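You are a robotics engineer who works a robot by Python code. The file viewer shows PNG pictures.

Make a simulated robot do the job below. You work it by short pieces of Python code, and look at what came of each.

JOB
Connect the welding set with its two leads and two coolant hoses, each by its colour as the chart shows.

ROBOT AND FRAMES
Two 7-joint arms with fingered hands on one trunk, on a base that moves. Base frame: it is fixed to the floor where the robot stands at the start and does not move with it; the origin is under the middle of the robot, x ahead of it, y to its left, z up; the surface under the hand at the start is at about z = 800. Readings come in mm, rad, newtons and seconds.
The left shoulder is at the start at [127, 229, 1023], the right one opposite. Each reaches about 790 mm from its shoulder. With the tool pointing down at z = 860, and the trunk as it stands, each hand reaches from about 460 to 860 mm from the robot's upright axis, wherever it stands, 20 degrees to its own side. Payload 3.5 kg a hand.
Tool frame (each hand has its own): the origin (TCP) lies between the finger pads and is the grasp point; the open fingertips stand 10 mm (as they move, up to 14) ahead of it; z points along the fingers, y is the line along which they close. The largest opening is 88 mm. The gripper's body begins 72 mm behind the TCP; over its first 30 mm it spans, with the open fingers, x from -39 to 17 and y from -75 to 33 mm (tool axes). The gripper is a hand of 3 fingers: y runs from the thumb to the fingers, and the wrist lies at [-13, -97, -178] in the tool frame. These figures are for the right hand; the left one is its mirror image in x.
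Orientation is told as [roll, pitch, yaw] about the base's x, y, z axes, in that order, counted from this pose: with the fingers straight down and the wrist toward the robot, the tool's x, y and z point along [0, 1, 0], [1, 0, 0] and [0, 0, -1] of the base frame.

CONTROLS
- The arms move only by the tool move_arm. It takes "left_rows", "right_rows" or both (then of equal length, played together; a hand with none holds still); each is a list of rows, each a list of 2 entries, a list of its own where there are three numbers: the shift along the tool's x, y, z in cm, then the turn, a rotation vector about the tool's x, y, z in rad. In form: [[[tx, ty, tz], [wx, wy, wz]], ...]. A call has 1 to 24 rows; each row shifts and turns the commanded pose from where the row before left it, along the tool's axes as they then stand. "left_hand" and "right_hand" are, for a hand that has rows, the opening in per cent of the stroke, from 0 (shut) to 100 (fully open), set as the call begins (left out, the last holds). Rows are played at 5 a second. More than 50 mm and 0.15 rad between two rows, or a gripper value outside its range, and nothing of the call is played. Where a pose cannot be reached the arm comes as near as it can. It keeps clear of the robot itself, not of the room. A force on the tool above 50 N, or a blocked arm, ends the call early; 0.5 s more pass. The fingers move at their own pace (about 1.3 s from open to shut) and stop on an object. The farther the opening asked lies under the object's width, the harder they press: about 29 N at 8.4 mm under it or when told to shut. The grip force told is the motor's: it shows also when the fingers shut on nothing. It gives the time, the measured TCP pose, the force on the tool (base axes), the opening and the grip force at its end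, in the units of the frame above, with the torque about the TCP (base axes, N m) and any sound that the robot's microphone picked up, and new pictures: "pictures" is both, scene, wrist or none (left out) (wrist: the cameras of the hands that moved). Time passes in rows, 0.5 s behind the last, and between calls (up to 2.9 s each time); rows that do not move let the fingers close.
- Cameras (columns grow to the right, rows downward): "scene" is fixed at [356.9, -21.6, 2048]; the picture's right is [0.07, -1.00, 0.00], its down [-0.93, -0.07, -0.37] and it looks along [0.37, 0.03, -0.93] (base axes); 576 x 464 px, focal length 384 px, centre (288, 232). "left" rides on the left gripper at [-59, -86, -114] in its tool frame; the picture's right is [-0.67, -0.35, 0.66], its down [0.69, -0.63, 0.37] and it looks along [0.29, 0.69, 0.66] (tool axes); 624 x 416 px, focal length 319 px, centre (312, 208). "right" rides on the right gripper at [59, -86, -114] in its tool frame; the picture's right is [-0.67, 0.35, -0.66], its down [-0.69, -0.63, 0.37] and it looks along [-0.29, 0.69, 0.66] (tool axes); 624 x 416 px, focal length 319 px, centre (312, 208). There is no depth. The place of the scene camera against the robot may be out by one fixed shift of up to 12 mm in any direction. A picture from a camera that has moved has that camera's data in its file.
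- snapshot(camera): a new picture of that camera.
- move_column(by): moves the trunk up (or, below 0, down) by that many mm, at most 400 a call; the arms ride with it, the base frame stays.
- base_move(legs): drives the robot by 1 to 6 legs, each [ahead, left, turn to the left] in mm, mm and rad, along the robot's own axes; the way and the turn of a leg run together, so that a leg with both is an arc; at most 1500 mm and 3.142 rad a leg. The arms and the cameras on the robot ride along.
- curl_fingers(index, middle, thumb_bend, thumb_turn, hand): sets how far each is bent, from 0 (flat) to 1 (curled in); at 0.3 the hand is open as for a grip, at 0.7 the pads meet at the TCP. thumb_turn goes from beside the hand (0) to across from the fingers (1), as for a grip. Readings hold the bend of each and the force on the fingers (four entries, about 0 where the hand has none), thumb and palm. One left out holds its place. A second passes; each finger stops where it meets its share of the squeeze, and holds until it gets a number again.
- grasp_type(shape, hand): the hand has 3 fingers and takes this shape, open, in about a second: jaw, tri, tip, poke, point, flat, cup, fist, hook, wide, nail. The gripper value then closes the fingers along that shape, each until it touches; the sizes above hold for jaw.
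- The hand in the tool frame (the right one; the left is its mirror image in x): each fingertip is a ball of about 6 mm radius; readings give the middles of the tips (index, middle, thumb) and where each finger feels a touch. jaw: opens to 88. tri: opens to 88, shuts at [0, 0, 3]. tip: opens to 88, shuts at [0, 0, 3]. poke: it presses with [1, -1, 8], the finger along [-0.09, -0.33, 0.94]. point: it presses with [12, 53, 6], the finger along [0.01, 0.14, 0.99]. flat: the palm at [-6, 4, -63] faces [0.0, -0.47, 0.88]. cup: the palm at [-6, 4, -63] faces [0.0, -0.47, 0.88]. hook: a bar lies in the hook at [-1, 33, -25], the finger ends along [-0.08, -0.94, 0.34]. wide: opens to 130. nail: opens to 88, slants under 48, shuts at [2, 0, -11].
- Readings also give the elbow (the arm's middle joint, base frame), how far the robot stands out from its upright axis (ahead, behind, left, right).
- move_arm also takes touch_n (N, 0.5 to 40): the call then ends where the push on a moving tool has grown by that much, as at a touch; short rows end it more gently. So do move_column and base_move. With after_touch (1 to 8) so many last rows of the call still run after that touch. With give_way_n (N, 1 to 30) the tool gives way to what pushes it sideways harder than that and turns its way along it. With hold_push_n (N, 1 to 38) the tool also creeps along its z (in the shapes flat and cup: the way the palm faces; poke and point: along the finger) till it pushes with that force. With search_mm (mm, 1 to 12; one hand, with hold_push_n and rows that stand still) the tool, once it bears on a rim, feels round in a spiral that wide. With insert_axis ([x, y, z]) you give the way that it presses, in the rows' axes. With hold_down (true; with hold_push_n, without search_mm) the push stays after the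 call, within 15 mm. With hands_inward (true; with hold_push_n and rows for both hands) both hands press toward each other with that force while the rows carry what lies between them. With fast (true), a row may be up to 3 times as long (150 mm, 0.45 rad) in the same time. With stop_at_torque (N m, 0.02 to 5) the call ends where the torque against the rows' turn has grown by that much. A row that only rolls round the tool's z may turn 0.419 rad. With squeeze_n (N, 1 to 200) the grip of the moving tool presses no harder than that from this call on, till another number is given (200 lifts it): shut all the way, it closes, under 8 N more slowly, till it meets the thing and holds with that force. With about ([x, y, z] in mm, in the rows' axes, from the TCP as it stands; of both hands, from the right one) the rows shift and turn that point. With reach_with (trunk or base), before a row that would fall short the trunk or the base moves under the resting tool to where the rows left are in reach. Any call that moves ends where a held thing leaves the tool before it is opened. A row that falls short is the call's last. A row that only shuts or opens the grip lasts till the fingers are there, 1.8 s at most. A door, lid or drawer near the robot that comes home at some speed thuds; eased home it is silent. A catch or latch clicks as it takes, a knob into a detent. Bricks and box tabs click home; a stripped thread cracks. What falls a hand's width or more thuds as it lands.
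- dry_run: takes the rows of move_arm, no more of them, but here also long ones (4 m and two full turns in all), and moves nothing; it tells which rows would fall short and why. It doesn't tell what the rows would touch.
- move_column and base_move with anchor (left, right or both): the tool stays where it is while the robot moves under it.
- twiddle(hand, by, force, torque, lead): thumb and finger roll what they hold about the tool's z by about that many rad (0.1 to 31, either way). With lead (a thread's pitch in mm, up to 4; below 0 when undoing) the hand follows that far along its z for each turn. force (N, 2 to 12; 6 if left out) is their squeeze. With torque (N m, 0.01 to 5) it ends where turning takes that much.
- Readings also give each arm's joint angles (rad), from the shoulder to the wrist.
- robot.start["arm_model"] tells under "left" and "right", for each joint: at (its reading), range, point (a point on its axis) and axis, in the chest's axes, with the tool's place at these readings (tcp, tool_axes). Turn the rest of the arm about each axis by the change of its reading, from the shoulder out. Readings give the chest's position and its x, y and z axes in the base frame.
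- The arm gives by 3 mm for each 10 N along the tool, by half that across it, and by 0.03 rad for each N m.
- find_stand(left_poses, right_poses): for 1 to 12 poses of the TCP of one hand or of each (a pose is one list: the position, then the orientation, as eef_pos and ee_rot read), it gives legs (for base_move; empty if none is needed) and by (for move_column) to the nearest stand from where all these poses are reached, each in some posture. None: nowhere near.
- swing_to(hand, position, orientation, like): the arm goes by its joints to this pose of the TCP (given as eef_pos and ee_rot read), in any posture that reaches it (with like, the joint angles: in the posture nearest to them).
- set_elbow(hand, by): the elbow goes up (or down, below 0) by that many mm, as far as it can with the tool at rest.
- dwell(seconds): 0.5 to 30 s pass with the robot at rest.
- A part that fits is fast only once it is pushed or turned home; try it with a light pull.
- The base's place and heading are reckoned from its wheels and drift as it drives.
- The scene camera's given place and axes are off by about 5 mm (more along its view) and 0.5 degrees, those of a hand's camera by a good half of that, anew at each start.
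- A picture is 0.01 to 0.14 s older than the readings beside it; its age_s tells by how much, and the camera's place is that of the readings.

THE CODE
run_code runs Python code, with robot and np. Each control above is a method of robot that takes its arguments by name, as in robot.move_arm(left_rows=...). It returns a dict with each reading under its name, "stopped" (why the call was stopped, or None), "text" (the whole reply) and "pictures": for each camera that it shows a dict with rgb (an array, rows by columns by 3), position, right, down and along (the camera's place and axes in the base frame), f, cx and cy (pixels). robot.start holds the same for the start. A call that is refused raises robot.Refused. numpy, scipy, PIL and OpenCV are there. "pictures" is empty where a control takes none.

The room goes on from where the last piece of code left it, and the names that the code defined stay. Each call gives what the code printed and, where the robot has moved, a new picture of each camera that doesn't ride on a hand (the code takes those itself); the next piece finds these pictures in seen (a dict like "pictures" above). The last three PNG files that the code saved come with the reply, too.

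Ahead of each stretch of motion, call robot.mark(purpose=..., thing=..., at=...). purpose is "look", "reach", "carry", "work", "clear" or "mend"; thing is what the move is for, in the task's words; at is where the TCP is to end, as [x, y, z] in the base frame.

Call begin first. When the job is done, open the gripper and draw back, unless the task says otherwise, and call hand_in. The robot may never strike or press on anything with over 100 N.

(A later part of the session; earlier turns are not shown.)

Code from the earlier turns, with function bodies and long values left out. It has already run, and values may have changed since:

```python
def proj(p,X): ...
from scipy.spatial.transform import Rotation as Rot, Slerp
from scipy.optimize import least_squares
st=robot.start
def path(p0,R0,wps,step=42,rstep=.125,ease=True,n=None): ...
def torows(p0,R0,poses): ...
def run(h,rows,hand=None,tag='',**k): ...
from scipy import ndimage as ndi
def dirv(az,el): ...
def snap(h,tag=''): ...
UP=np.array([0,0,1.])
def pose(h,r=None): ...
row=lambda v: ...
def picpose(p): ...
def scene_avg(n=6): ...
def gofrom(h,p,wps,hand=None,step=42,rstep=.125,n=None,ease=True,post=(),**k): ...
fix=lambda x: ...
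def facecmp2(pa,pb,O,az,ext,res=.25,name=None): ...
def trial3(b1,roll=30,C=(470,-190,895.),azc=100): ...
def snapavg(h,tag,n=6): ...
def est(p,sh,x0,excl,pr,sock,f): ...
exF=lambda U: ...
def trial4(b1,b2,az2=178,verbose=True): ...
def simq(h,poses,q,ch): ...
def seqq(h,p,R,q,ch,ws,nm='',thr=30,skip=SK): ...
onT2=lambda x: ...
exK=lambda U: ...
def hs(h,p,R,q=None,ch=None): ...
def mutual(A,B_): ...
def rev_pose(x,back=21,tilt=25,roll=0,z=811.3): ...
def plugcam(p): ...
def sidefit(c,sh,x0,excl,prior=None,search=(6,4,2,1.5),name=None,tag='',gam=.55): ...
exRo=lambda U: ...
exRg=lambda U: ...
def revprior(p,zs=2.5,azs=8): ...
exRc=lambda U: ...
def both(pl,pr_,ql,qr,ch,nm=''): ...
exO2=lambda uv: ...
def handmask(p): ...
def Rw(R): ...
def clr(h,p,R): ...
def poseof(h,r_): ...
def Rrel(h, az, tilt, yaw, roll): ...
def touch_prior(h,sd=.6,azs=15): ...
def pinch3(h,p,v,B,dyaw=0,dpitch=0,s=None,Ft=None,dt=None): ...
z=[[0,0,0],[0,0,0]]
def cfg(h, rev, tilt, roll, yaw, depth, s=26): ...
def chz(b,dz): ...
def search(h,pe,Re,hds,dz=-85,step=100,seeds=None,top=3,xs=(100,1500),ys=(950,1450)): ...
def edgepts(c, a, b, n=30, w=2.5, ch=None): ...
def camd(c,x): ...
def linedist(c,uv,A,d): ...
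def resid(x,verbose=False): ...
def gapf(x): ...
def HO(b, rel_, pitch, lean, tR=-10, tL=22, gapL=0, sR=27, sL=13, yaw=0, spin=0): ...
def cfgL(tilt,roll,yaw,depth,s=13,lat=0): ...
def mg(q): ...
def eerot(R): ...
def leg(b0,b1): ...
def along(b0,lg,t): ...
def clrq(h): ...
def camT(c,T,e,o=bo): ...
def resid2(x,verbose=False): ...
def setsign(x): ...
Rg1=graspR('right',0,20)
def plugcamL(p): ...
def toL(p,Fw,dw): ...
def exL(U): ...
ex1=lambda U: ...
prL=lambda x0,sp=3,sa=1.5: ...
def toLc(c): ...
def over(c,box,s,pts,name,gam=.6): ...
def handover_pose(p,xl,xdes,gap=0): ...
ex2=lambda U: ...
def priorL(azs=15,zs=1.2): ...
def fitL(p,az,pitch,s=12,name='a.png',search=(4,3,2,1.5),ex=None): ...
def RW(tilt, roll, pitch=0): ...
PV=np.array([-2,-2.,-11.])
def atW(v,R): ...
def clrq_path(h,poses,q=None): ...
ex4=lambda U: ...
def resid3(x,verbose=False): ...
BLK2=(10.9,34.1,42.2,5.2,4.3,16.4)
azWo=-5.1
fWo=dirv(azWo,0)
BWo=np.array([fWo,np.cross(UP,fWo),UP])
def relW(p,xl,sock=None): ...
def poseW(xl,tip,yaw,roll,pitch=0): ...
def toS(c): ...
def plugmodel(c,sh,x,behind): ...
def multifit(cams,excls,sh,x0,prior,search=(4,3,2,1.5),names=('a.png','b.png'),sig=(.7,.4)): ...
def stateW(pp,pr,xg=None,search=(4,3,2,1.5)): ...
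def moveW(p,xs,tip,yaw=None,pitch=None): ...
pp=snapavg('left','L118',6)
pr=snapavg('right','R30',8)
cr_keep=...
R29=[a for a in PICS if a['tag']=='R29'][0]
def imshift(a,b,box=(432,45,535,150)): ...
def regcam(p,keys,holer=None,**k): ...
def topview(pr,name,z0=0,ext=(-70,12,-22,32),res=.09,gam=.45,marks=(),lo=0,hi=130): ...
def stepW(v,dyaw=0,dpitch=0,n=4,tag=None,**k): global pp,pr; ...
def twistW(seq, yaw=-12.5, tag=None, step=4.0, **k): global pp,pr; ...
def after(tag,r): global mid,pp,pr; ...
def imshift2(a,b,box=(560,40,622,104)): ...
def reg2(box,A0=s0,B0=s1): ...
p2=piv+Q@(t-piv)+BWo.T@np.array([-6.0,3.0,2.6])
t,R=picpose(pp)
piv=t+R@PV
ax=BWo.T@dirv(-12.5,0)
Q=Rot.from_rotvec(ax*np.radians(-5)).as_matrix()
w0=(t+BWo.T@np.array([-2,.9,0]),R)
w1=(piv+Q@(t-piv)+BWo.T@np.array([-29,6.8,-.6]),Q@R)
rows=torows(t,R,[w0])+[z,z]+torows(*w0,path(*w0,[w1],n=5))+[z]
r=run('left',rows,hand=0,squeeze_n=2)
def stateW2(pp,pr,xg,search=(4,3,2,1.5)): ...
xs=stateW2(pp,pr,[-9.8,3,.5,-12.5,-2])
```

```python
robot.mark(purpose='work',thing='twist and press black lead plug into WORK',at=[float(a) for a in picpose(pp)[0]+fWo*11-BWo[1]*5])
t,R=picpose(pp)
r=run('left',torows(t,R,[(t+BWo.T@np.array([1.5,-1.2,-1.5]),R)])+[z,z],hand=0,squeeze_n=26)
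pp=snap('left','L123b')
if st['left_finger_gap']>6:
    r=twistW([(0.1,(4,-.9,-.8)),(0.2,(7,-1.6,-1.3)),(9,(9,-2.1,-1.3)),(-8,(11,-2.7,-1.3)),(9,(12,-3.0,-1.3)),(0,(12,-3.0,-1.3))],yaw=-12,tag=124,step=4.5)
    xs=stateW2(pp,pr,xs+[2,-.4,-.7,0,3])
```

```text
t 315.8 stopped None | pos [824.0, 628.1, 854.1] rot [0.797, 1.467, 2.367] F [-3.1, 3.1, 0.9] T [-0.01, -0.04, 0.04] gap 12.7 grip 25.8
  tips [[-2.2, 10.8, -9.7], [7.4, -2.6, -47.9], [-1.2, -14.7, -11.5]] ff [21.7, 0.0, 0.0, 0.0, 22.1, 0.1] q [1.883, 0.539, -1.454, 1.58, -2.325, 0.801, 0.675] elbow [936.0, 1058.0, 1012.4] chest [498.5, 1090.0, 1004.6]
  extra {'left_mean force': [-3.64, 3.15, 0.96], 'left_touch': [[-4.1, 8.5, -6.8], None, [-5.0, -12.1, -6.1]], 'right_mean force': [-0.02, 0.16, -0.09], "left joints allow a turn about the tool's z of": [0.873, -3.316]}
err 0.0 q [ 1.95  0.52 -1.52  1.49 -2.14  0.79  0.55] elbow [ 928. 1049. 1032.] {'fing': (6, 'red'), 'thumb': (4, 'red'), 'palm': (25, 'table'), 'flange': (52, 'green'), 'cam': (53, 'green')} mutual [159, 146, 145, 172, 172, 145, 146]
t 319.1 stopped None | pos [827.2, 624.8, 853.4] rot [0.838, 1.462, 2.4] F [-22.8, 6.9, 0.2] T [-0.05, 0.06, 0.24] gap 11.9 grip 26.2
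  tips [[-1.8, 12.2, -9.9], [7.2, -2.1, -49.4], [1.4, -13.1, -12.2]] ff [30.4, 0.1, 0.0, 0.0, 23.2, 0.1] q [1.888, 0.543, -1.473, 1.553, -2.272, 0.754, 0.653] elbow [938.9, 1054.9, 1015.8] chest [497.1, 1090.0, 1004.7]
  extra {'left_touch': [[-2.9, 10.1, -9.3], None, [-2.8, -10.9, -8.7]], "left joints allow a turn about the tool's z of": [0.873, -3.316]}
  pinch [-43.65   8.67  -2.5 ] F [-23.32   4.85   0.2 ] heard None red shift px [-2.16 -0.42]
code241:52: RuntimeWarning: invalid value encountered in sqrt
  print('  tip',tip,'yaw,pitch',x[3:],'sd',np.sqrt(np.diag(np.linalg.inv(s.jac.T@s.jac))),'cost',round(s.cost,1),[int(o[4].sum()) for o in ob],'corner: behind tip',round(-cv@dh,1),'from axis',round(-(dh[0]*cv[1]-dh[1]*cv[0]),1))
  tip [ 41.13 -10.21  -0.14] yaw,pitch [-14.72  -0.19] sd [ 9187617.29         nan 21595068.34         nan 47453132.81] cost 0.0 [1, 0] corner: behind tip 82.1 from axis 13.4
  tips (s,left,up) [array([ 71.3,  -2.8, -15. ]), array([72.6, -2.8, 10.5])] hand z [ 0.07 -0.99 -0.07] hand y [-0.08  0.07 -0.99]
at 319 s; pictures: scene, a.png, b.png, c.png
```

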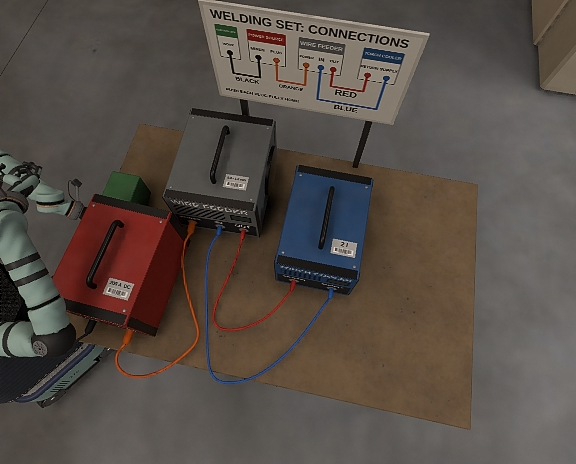

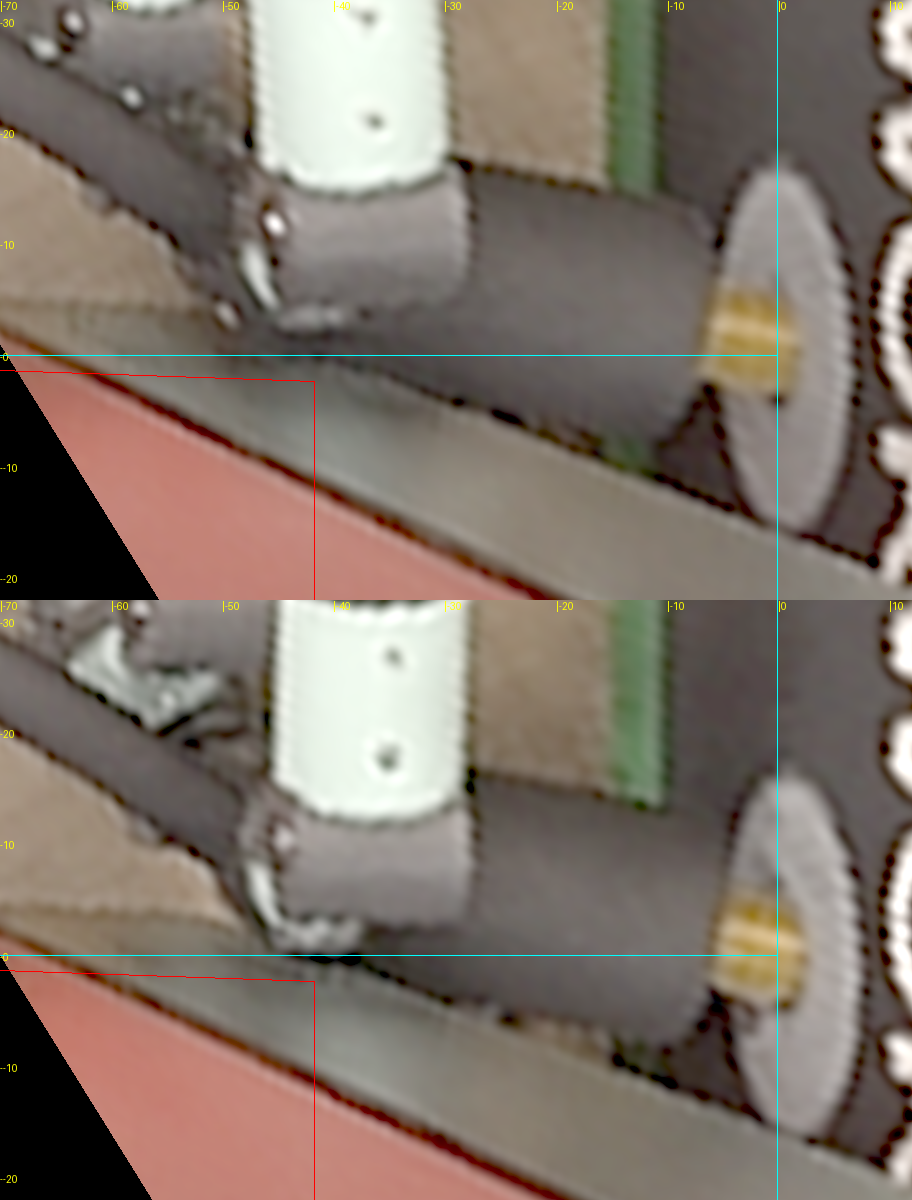

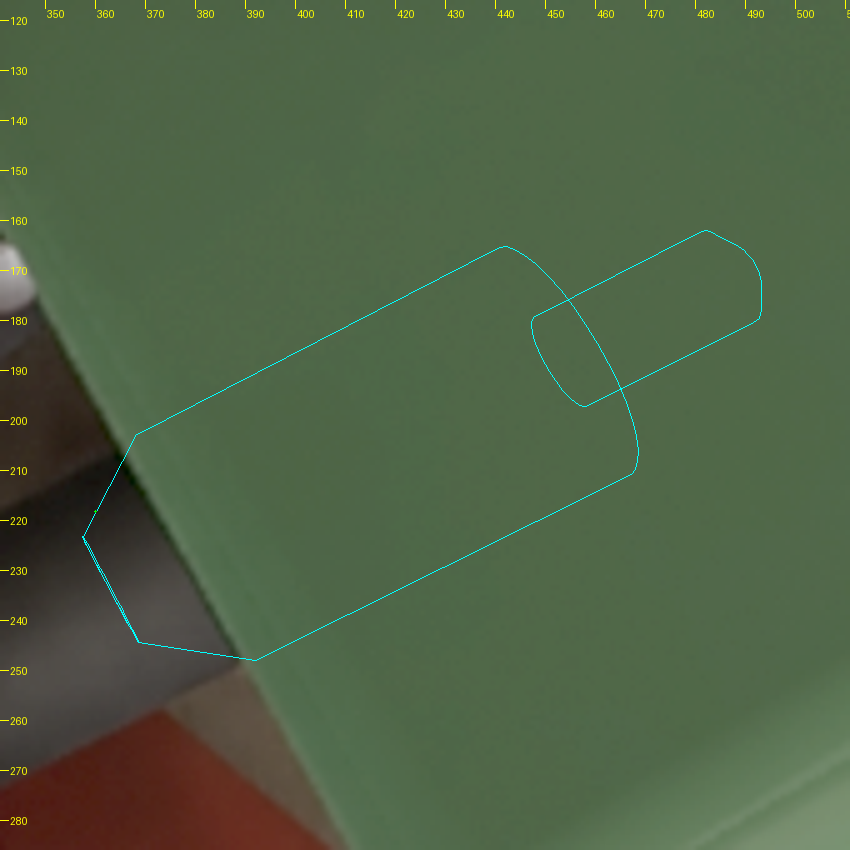

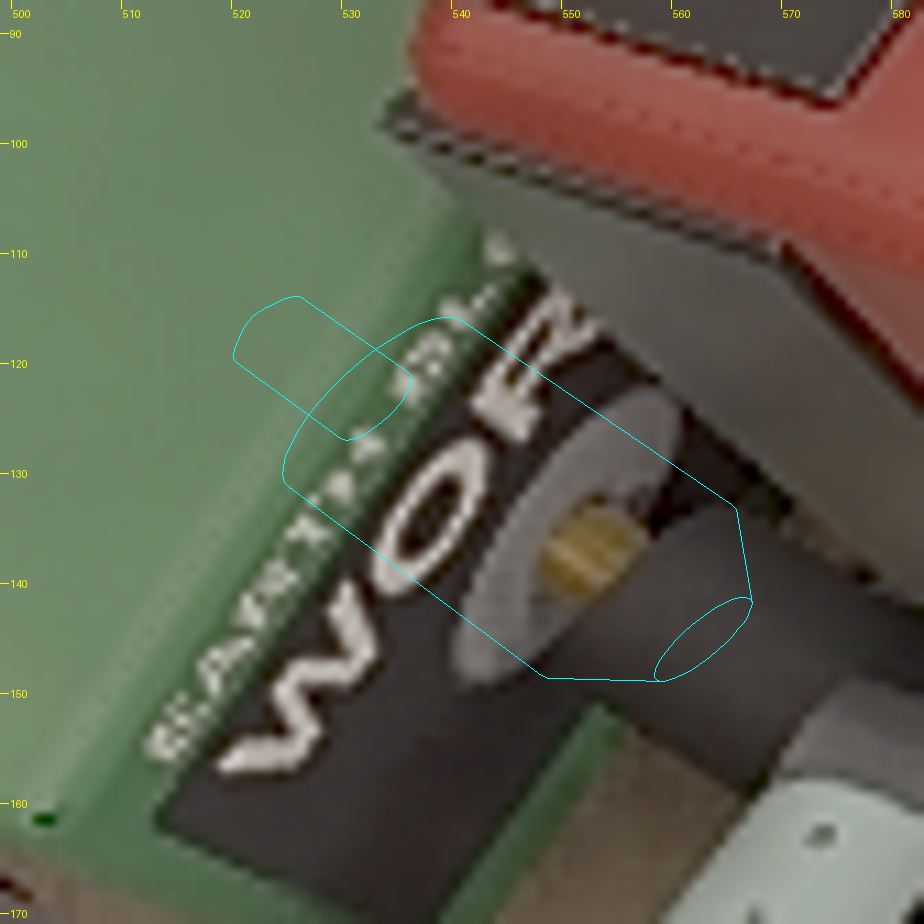

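```python
def stateW3(pp,pr,xg,search=(3,2,1.5),names=('b.png','c.png')):
    cl=regcam(pp,['FLv','Ft','Rt','Lb'],excl=lambda U:(U[:,0]<372)&(U[:,1]>290)|(U[:,0]<270),verbose=False); s=imshift(R29,pr,box=(505,112,548,172)) if 0 else faceshift(pr); cr=dict(cr_keep,rgb=pr['rgb'],cx=cr_keep['cx']+s[0],cy=cr_keep['cy']+s[1])
    tc=plugcamL(pp); Q=np.array([cl['right'],cl['down'],cl['along']]).T@np.array([tc['right'],tc['down'],tc['along']]); P2S=lambda X:cl['position']+Q@(X-tc['position'])
    tips=np.array([P2S(a) for a in pp['tips']@Rg1.T]); xg=np.array(xg,float)
    def prior(x):
        d=dirv(x[3],x[4]); m=x[:3]-d*x[0]/d[0]; return np.array([(m[1]-.6)/.35,m[2]/.4,(x[0]-xg[0])/2])
    ut=proj(cr,P2S(np.array([-5,-40.,17]))); ut2=proj(cr,P2S(np.array([-18,-42.,46])))
    def exr(U,X,S):
        v=ut2-ut; t_=np.clip((U-ut)@v/(v@v),0,2); return (np.linalg.norm(U-ut-t_[:,None]*v,axis=1)<12)|(S<0)|((S>0)&(X[:,1]<2))|(S>30)
    exl=lambda U,X,S:(np.hypot(U[:,0]-316,U[:,1]-293)<19)|(U[:,0]<288)|(X[:,0]>.46-(cl['position'][0]-.46)*(49-X[:,1])/max(cl['position'][1]-49,1)-1)
    x=multifit([cl,cr],[exl,exr],BLK2,xg,prior,search=search,names=names); d=dirv(*x[3:]); l=np.cross(UP,d); l/=np.linalg.norm(l); u=np.cross(d,l)
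    print('  tips (s,left,up)',[np.array([(x[:3]-a)@d,(a-x[:3])@l,(a-x[:3])@u]).round(1) for a in tips[[0,2]]])
    return x
def faceshift(b,a=None):
    a=a or R29; A=ndi.gaussian_filter(a['rgb'].astype(float).mean(2),1.); B_=ndi.gaussian_filter(b['rgb'].astype(float).mean(2),1.)
    yy,xx=np.mgrid[112:166,512:552]; m=(np.abs((xx-535)*.8+(yy-140)*.6)<7.5); yy=yy[m]; xx=xx[m]
    return least_squares(lambda s:ndi.map_coordinates(B_,[yy+s[1],xx+s[0]],order=1)*s[2]+s[3]-A[yy,xx],[-.5,0,1,0.]).x[:2]
print(faceshift(pr),imshift(R29,pr))
xs=stateW3(pp,pr,[-8.7,2.5,-.3,-12,2])
```

```text
[-1.19 -0.23] [-0.84  0.23]
  tip [ 7.18 -1.09  0.27] yaw,pitch [-12.44   1.28] sd [0.22 0.19 0.2  0.82 0.77] cost 8.5 [31, 11] corner: behind tip 47.5 from axis 11.8
  tips (s,left,up) [array([ 36.6,  -0.9, -14. ]), array([37.3, -0.8, 11.6])]
at 319 s; pictures: b.png, c.png
```

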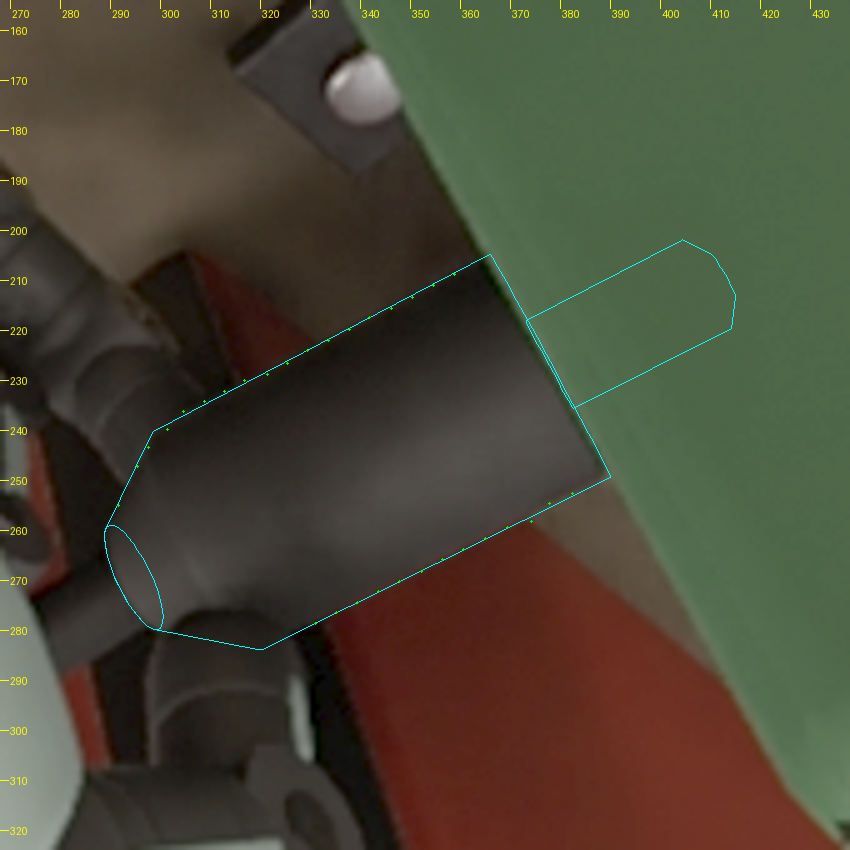

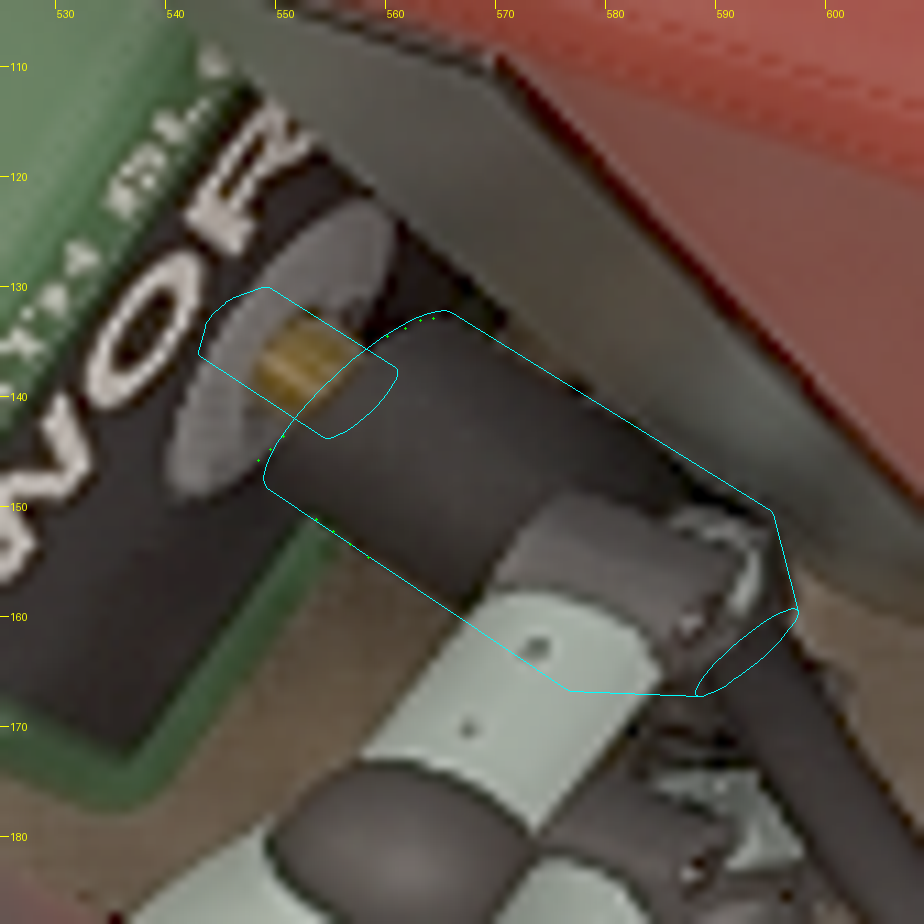

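```python
seq=[(9,(1.5,-.3,4)),(-8,(3,-.6,-2)),(9,(4,-.9,4)),(-8,(5,-1.2,-2)),(9,(6,-1.5,4)),(-8,(6.5,-1.7,-2)),(0,(6.5,-1.7,1))]
r=twistW(seq,yaw=-12,tag=125,step=5.8,squeeze_n=29)
xs=stateW3(pp,pr,xs+[1.8,-.4,0,0,-1])
```

```text
err 0.0 q [ 2.09  0.53 -1.75  1.51 -2.11  0.5   0.86] elbow [ 918. 1046. 1069.] {'fing': (3, 'red'), 'thumb': (3, 'red'), 'palm': (18, 'table'), 'flange': (53, 'green'), 'cam': (53, 'green')} mutual [145, 149, 189, 149, 149, 189, 149, 149, 189, 160]
t 323.1 stopped None | pos [832.0, 620.6, 853.3] rot [0.865, 1.47, 2.429] F [-25.3, 3.7, -0.4] T [-0.07, 0.07, 0.31] gap 12.0 grip 29.1
  tips [[-1.8, 12.7, -10.8], [7.2, -2.1, -49.4], [5.8, -12.5, -14.3]] ff [28.6, 0.1, 0.0, 0.1, 30.3, 0.1] q [1.96, 0.545, -1.567, 1.531, -2.22, 0.667, 0.724] elbow [933.4, 1058.4, 1036.9] chest [496.4, 1089.8, 1004.7]
  extra {'left_touch': [[-2.0, 10.9, -11.2], None, [3.6, -9.4, -13.6]], "left joints allow a turn about the tool's z of": [0.873, -3.491]}
  pinch [-40.99   6.92  -1.73] F [-25.53   1.44  -0.4 ] heard None red shift px [-3.01  0.11]
  tip [ 7.97 -0.96  1.06] yaw,pitch [-10.78   3.18] sd [0.21 0.24 0.3  0.9  0.81] cost 9.5 [23, 9] corner: behind tip 48.5 from axis 10.6
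  tips (s,left,up) [array([ 31.5,  -1.6, -12.5]), array([36. , -1.4, 13.7])]
at 323 s; pictures: scene, a.png, b.png, c.png
```

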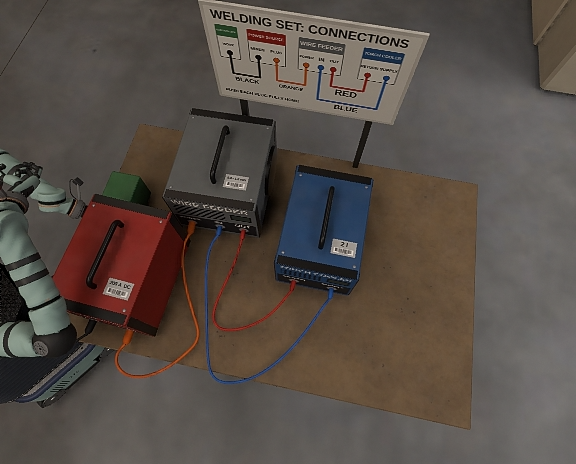

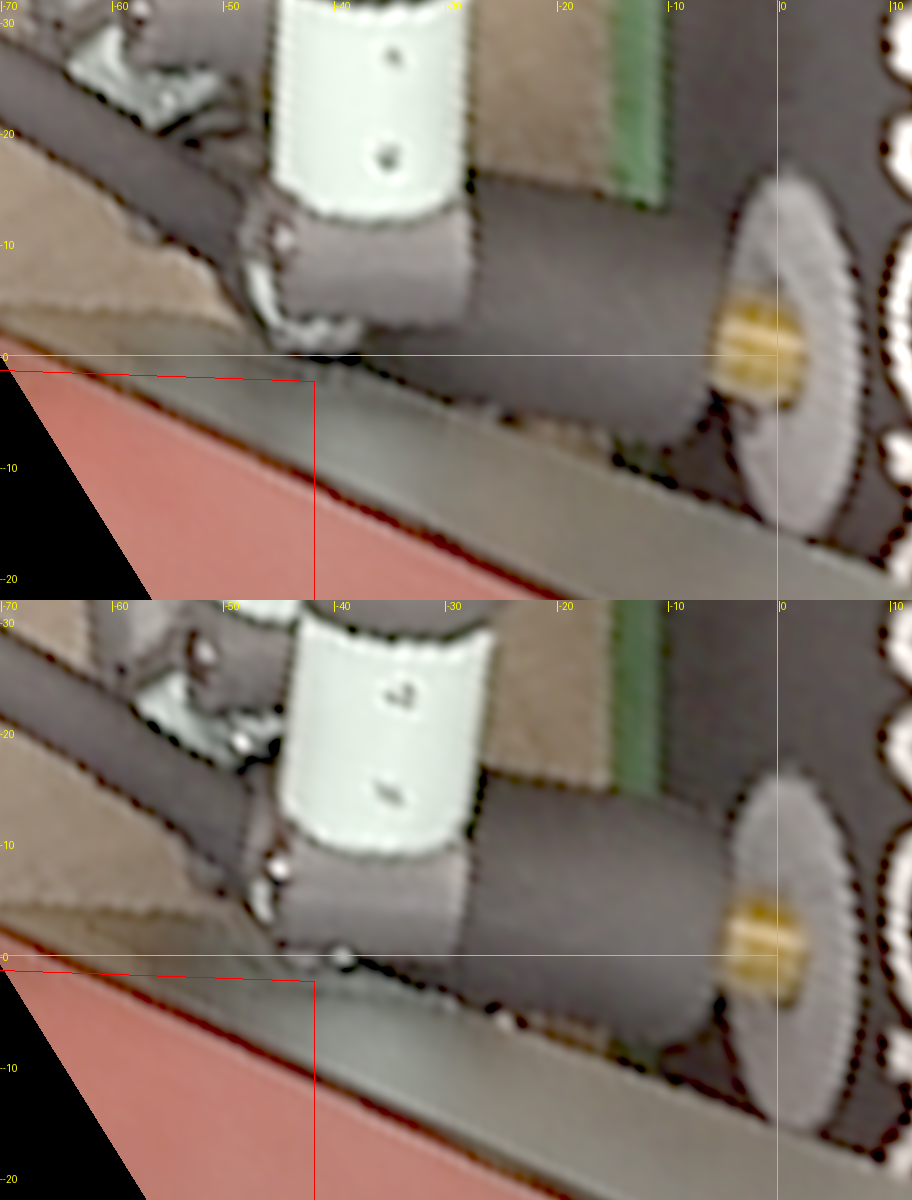

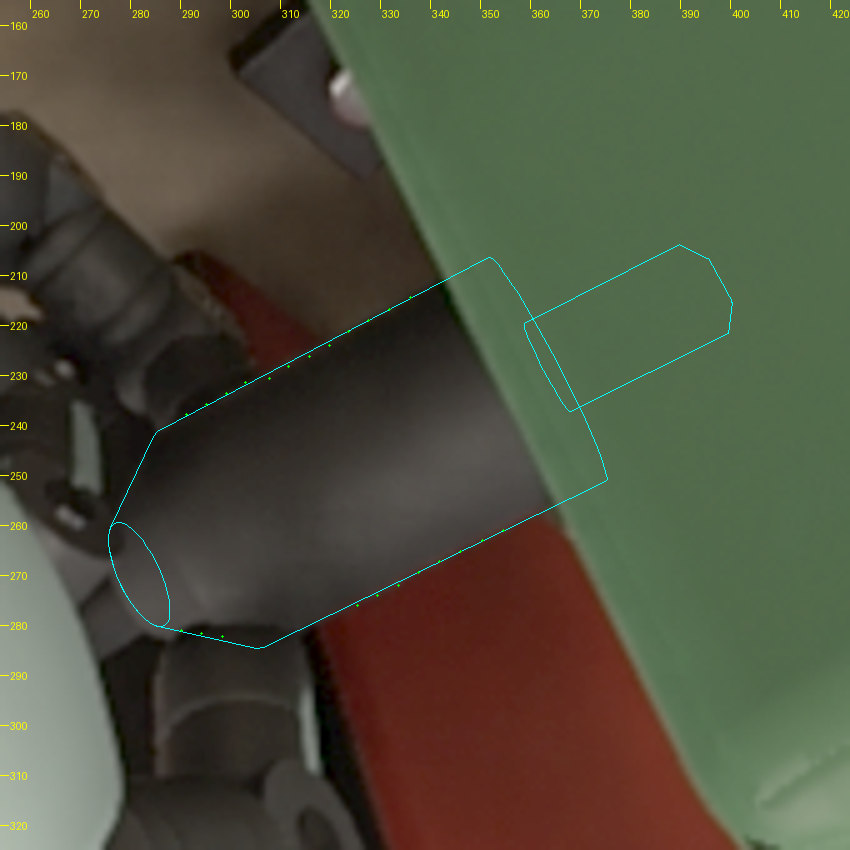

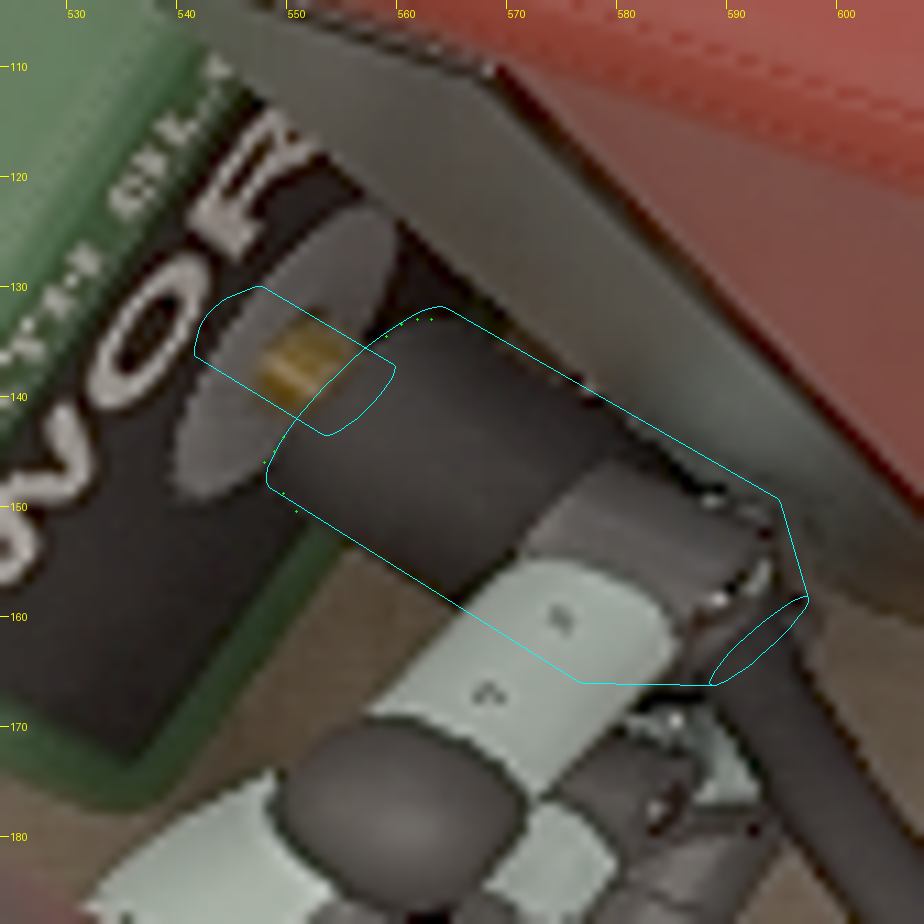

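```python
seq=[(9,(.7,2,9)),(-4,(1.5,3,-5.5)),(9,(2.2,3,9)),(-4,(3,3,-5.5)),(9,(3,3,9)),(2,(3,2.5,1.5))]
r=twistW(seq,yaw=-11.5,tag=126,step=3.4)
xs=stateW3(pp,pr,xs+[1.2,-.3,0,0,-2])
```

```text
err 0.0 q [ 2.18  0.5  -1.84  1.48 -1.91  0.49  0.75] elbow [ 905. 1039. 1094.] {'fing': (5, 'red'), 'thumb': (2, 'red'), 'palm': (20, 'table'), 'flange': (52, 'green'), 'cam': (53, 'green')} mutual [148, 125, 152, 179, 152, 125, 152, 179, 152, 125, 144]
t 327.9 stopped None | pos [834.5, 621.8, 856.0] rot [0.592, 1.445, 2.155] F [-28.1, -1.9, 0.8] T [0.05, 0.03, 0.38] gap 9.6 grip 28.3
  tips [[-2.8, 13.1, -8.3], [7.2, -2.1, -49.4], [6.6, -12.0, -13.5]] ff [28.0, 0.1, 0.1, 0.0, 30.7, 0.0] q [2.072, 0.536, -1.689, 1.513, -2.072, 0.593, 0.737] elbow [923.1, 1047.0, 1061.2] chest [496.2, 1089.3, 1004.8]
  extra {'left_touch': [[-1.4, 10.2, -8.8], None, [3.8, -8.6, -13.9]], "left joints allow a turn about the tool's z of": [1.047, -3.491]}
  pinch [-39.67   5.73   1.13] F [-27.82  -4.39   0.8 ] heard None red shift px [-2.95 -0.26]
  tip [ 7.77 -1.11  0.13] yaw,pitch [-12.    -1.74] sd [0.21 0.19 0.32 0.98 0.92] cost 3.9 [18, 10] corner: behind tip 48.1 from axis 11.5
  tips (s,left,up) [array([ 27.3,  -3.6, -13.1]), array([36.1, -3.4, 12.8])]
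at 328 s; pictures: scene, a.png, b.png, c.png
```

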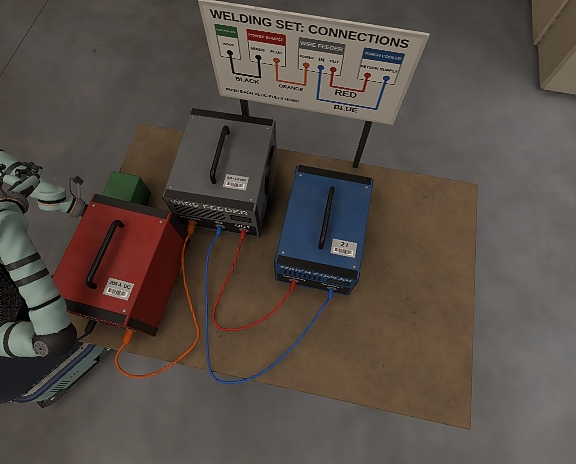

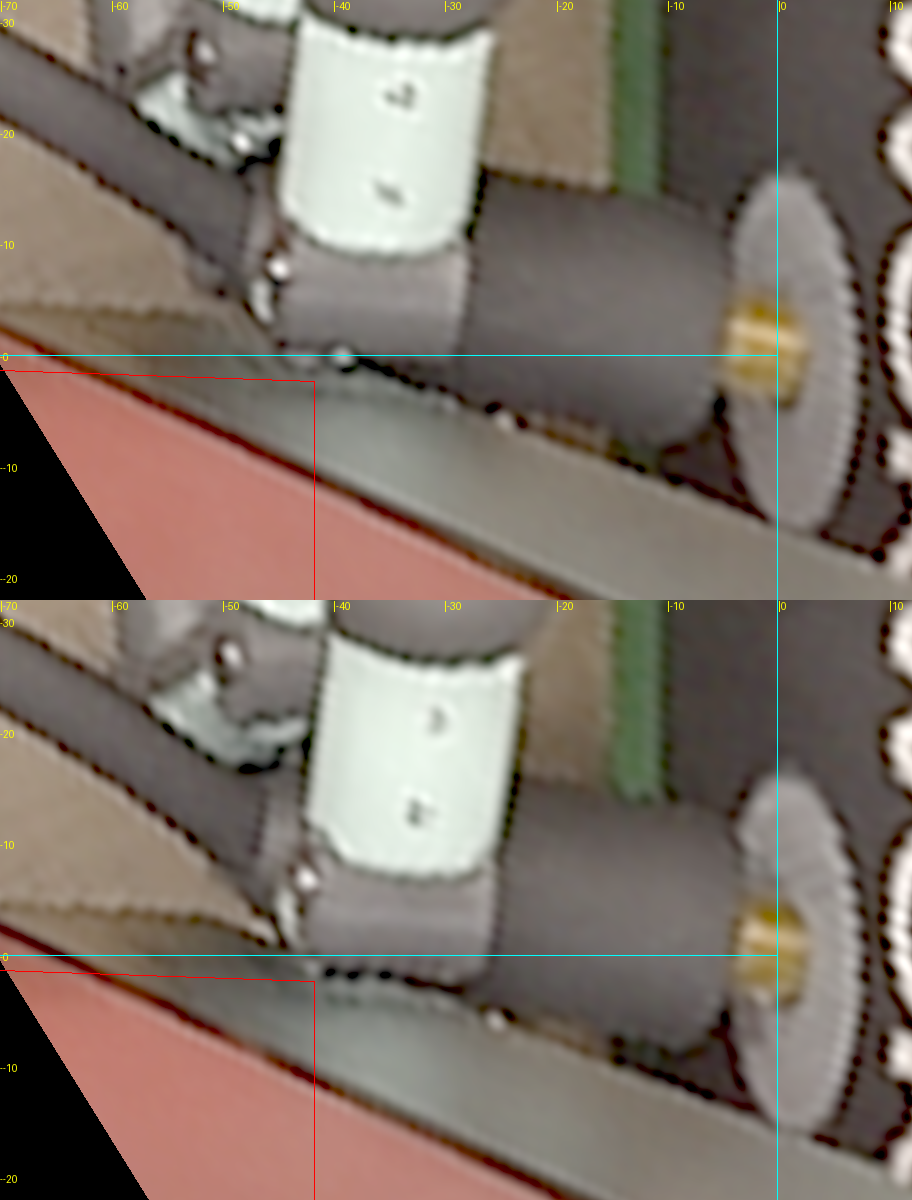

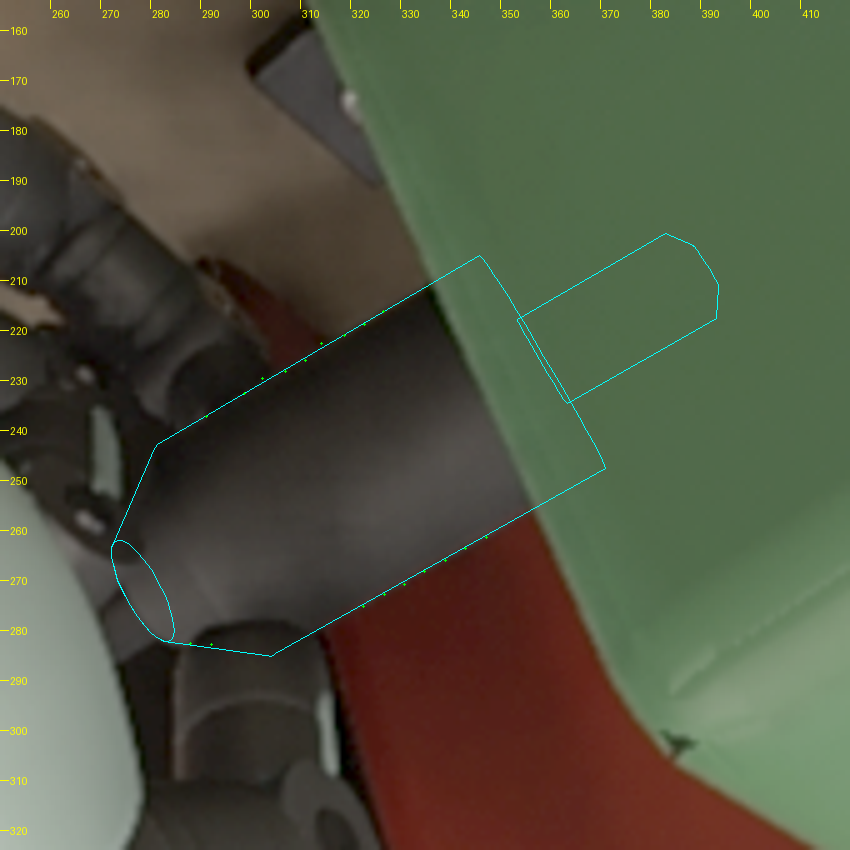

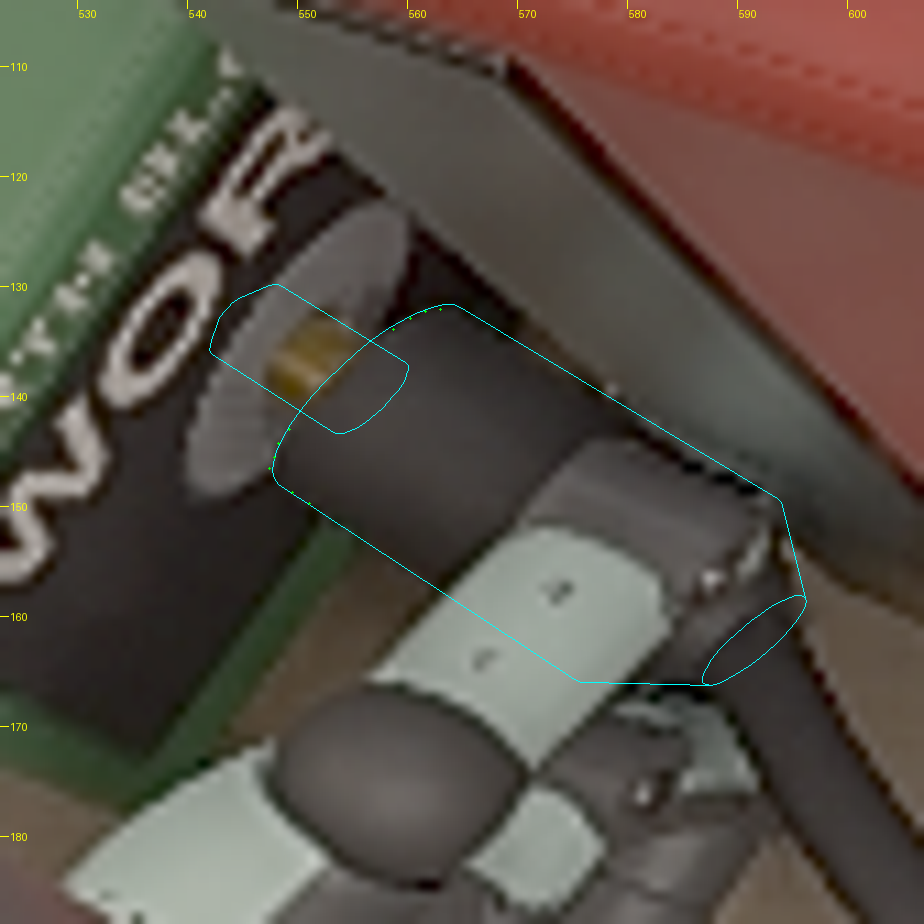

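```python
robot.mark(purpose='mend',thing='make room at the power source corner for the black lead plug',at=[float(a) for a in picpose(pp)[0]-fWo*9])
p,R=pose('left'); ax=BWo.T@dirv(-12,0)
r=run('left',[row(-ax*4.2-BWo[1]*.5)]*2)
r=run('left',[z,row(-ax*3.6+BWo[1]*.5-UP*.4),row(-ax*3.6+BWo[1]*.5-UP*.4),z,z],squeeze_n=4); after(127,r)
xs=stateW3(pp,pr,xs+[-.5,0,0,0,0])
```

```text
t 328.6 stopped None | pos [833.0, 620.6, 854.9] rot [0.582, 1.446, 2.148] F [-14.2, -7.0, -0.1] T [0.03, -0.07, 0.19] gap 9.5 grip 29.1
  tips [[-2.8, 13.1, -8.3], [7.2, -2.1, -49.4], [4.9, -11.5, -14.6]] ff [27.5, 0.0, 0.0, 0.0, 29.8, 0.0] q [2.072, 0.534, -1.688, 1.525, -2.103, 0.606, 0.763] elbow [922.8, 1048.9, 1064.4] chest [498.0, 1086.9, 1003.3]
  extra {'left_touch': [[-1.8, 10.9, -9.2], None, [1.9, -9.1, -13.7]], "left joints allow a turn about the tool's z of": [1.047, -3.491]}
t 330.1 stopped None | pos [830.9, 624.5, 853.8] rot [0.566, 1.445, 2.132] F [-3.2, -7.0, 0.1] T [-0.02, -0.08, 0.06] gap 13.1 grip 4.1
  tips [[-2.8, 13.1, -8.3], [6.0, -1.3, -48.5], [3.4, -15.1, -11.9]] ff [6.4, 0.1, 0.0, 0.1, 5.8, 0.0] q [2.073, 0.541, -1.684, 1.555, -2.143, 0.62, 0.796] elbow [922.5, 1047.6, 1066.3] chest [499.8, 1087.7, 1003.2]
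  extra {'left_mean force': [-3.66, -7.35, 0.07], 'left_touch': [[-2.9, 10.2, -9.1], None, [-0.3, -12.1, -11.6]], 'right_mean force': [-0.05, -0.17, 0.09], "left joints allow a turn about the tool's z of": [1.047, -3.491]}
  pinch [-41.63   8.63   0.82] F [-2.99 -7.65  0.07] heard None red shift px [-0.6   0.53]
  tip [ 7.56 -0.79 -0.03] yaw,pitch [-11.66  -2.68] sd [0.2  0.2  0.24 0.9  1.02] cost 6.2 [27, 10] corner: behind tip 47.9 from axis 11.5
  tips (s,left,up) [array([ 31.7,  -0.8, -15.5]), array([37.4, -1.4, 13. ])]
at 330 s; pictures: scene, a.png, b.png, c.png
```

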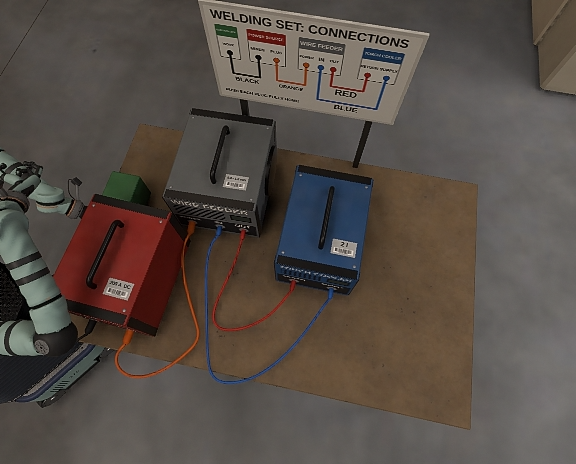

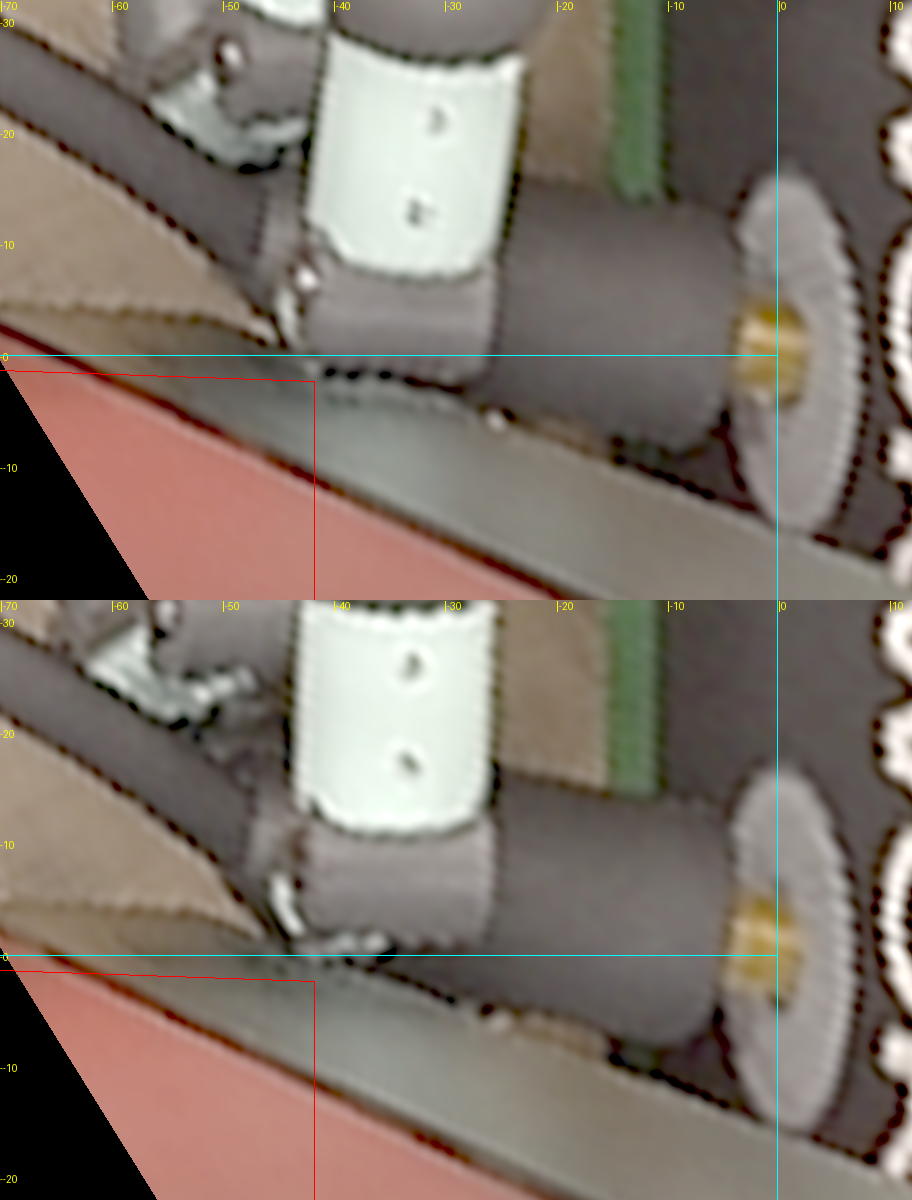

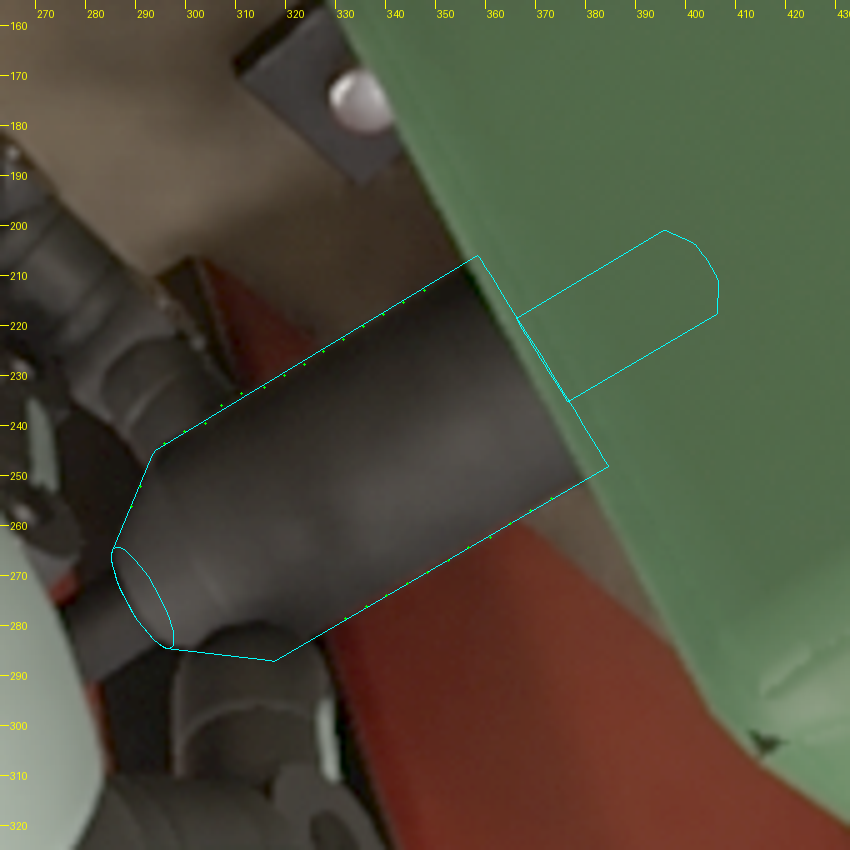

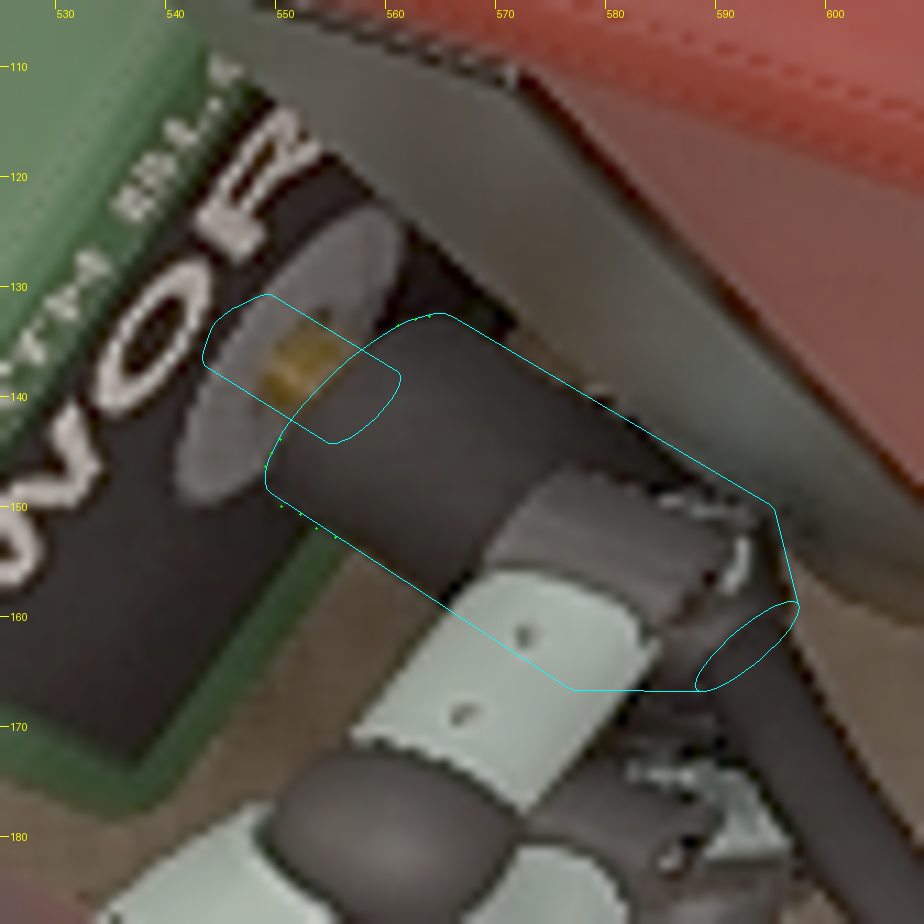

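```python
sA=scene_avg()['rgb'].astype(float)
t,R=picpose(pp); piv=t+R@PV; Q=Rot.from_rotvec(ax*np.radians(11)).as_matrix(); p2=piv+Q@(t-piv)+BWo.T@np.array([-4.5,-1.2,-.5])
robot.mark(purpose='work',thing='slide the back end of the power source a few mm aside',at=[float(a) for a in p2-BWo[1]*7])
r=gofrom('left',pp,[(p2,Q@R)],n=3); print(BWo@np.array(st['left_wrist_force']))
p,R=pose('left'); nrm=dirv(azWo-2-90,0)
r=run('left',[row(nrm*1.6)]*13,touch_n=37); after(128,r)
sB=scene_avg()['rgb'].astype(float)
for nm,b in [('chart',(215,10,415,100)),('red back',(100,198,165,235)),('red label',(98,272,140,325))]: print(nm,reg2(b,sA,sB))
```

```text
t 331.7 stopped None | pos [827.5, 626.3, 850.8] rot [0.03, 1.281, 1.61] F [-3.0, -0.3, -0.7] T [0.01, 0.02, 0.03] gap 14.9 grip 2.9
  tips [[-2.6, 11.8, -8.4], [6.8, -3.3, -45.3], [-0.1, -16.2, -11.7]] ff [3.9, 0.1, 0.1, 0.1, 2.8, 0.1] q [2.175, 0.466, -1.745, 1.45, -1.829, 0.763, 0.508] elbow [901.5, 1034.7, 1091.9] chest [499.3, 1089.0, 1006.1]
  extra {'left_touch': [[-3.7, 8.5, -9.7], None, [-2.2, -11.7, -11.0]], "left joints allow a turn about the tool's z of": [0.873, -3.491]}
  touch(plug frame) [[-6.8, -8.5, 7.8], None, [-5.8, 11.7, 9.6]] tips [[-5.3, -11.8, 7.0], [-9.1, 3.3, 44.9], [-4.1, 16.2, 11.0]]
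[-2.96 -0.57 -0.7 ]
t 334.8 stopped stopped in row 13 (left hand): the force on the tool changed by as much as was asked; the commanded pose now lies on the row's line, as far along as the tool got | pos [826.0, 624.2, 853.6] rot [0.049, 1.305, 1.625] F [-0.9, 14.1, -0.2] T [-0.43, 0.02, 0.0] gap 13.9 grip 3.9
  tips [[-1.8, 11.6, -10.2], [7.2, -2.1, -46.4], [-1.1, -15.2, -11.9]] ff [6.8, 0.1, 0.0, 0.0, 18.5, 0.0] q [2.164, 0.457, -1.742, 1.44, -1.848, 0.742, 0.527] elbow [898.0, 1028.9, 1087.1] chest [499.0, 1091.9, 1005.5]
  extra {'left_touch': [[-4.0, 8.0, -10.5], None, [3.0, -34.4, -9.7]], "left joints allow a turn about the tool's z of": [0.873, -3.491], 'stopped in row 13 (left hand)': "the force on the tool changed by as much as was asked; the commanded pose now lies on the row's line, as far along as the tool got"}
  pinch [-45.78   5.85   4.5 ] F [-2.15 13.96 -0.2 ] heard None red shift px [ 1.  -0.8]
chart [ 0. -5.]
red back [11. -9.]
red label [-25.  -3.]
at 335 s; pictures: scene, a.png, b.png
```

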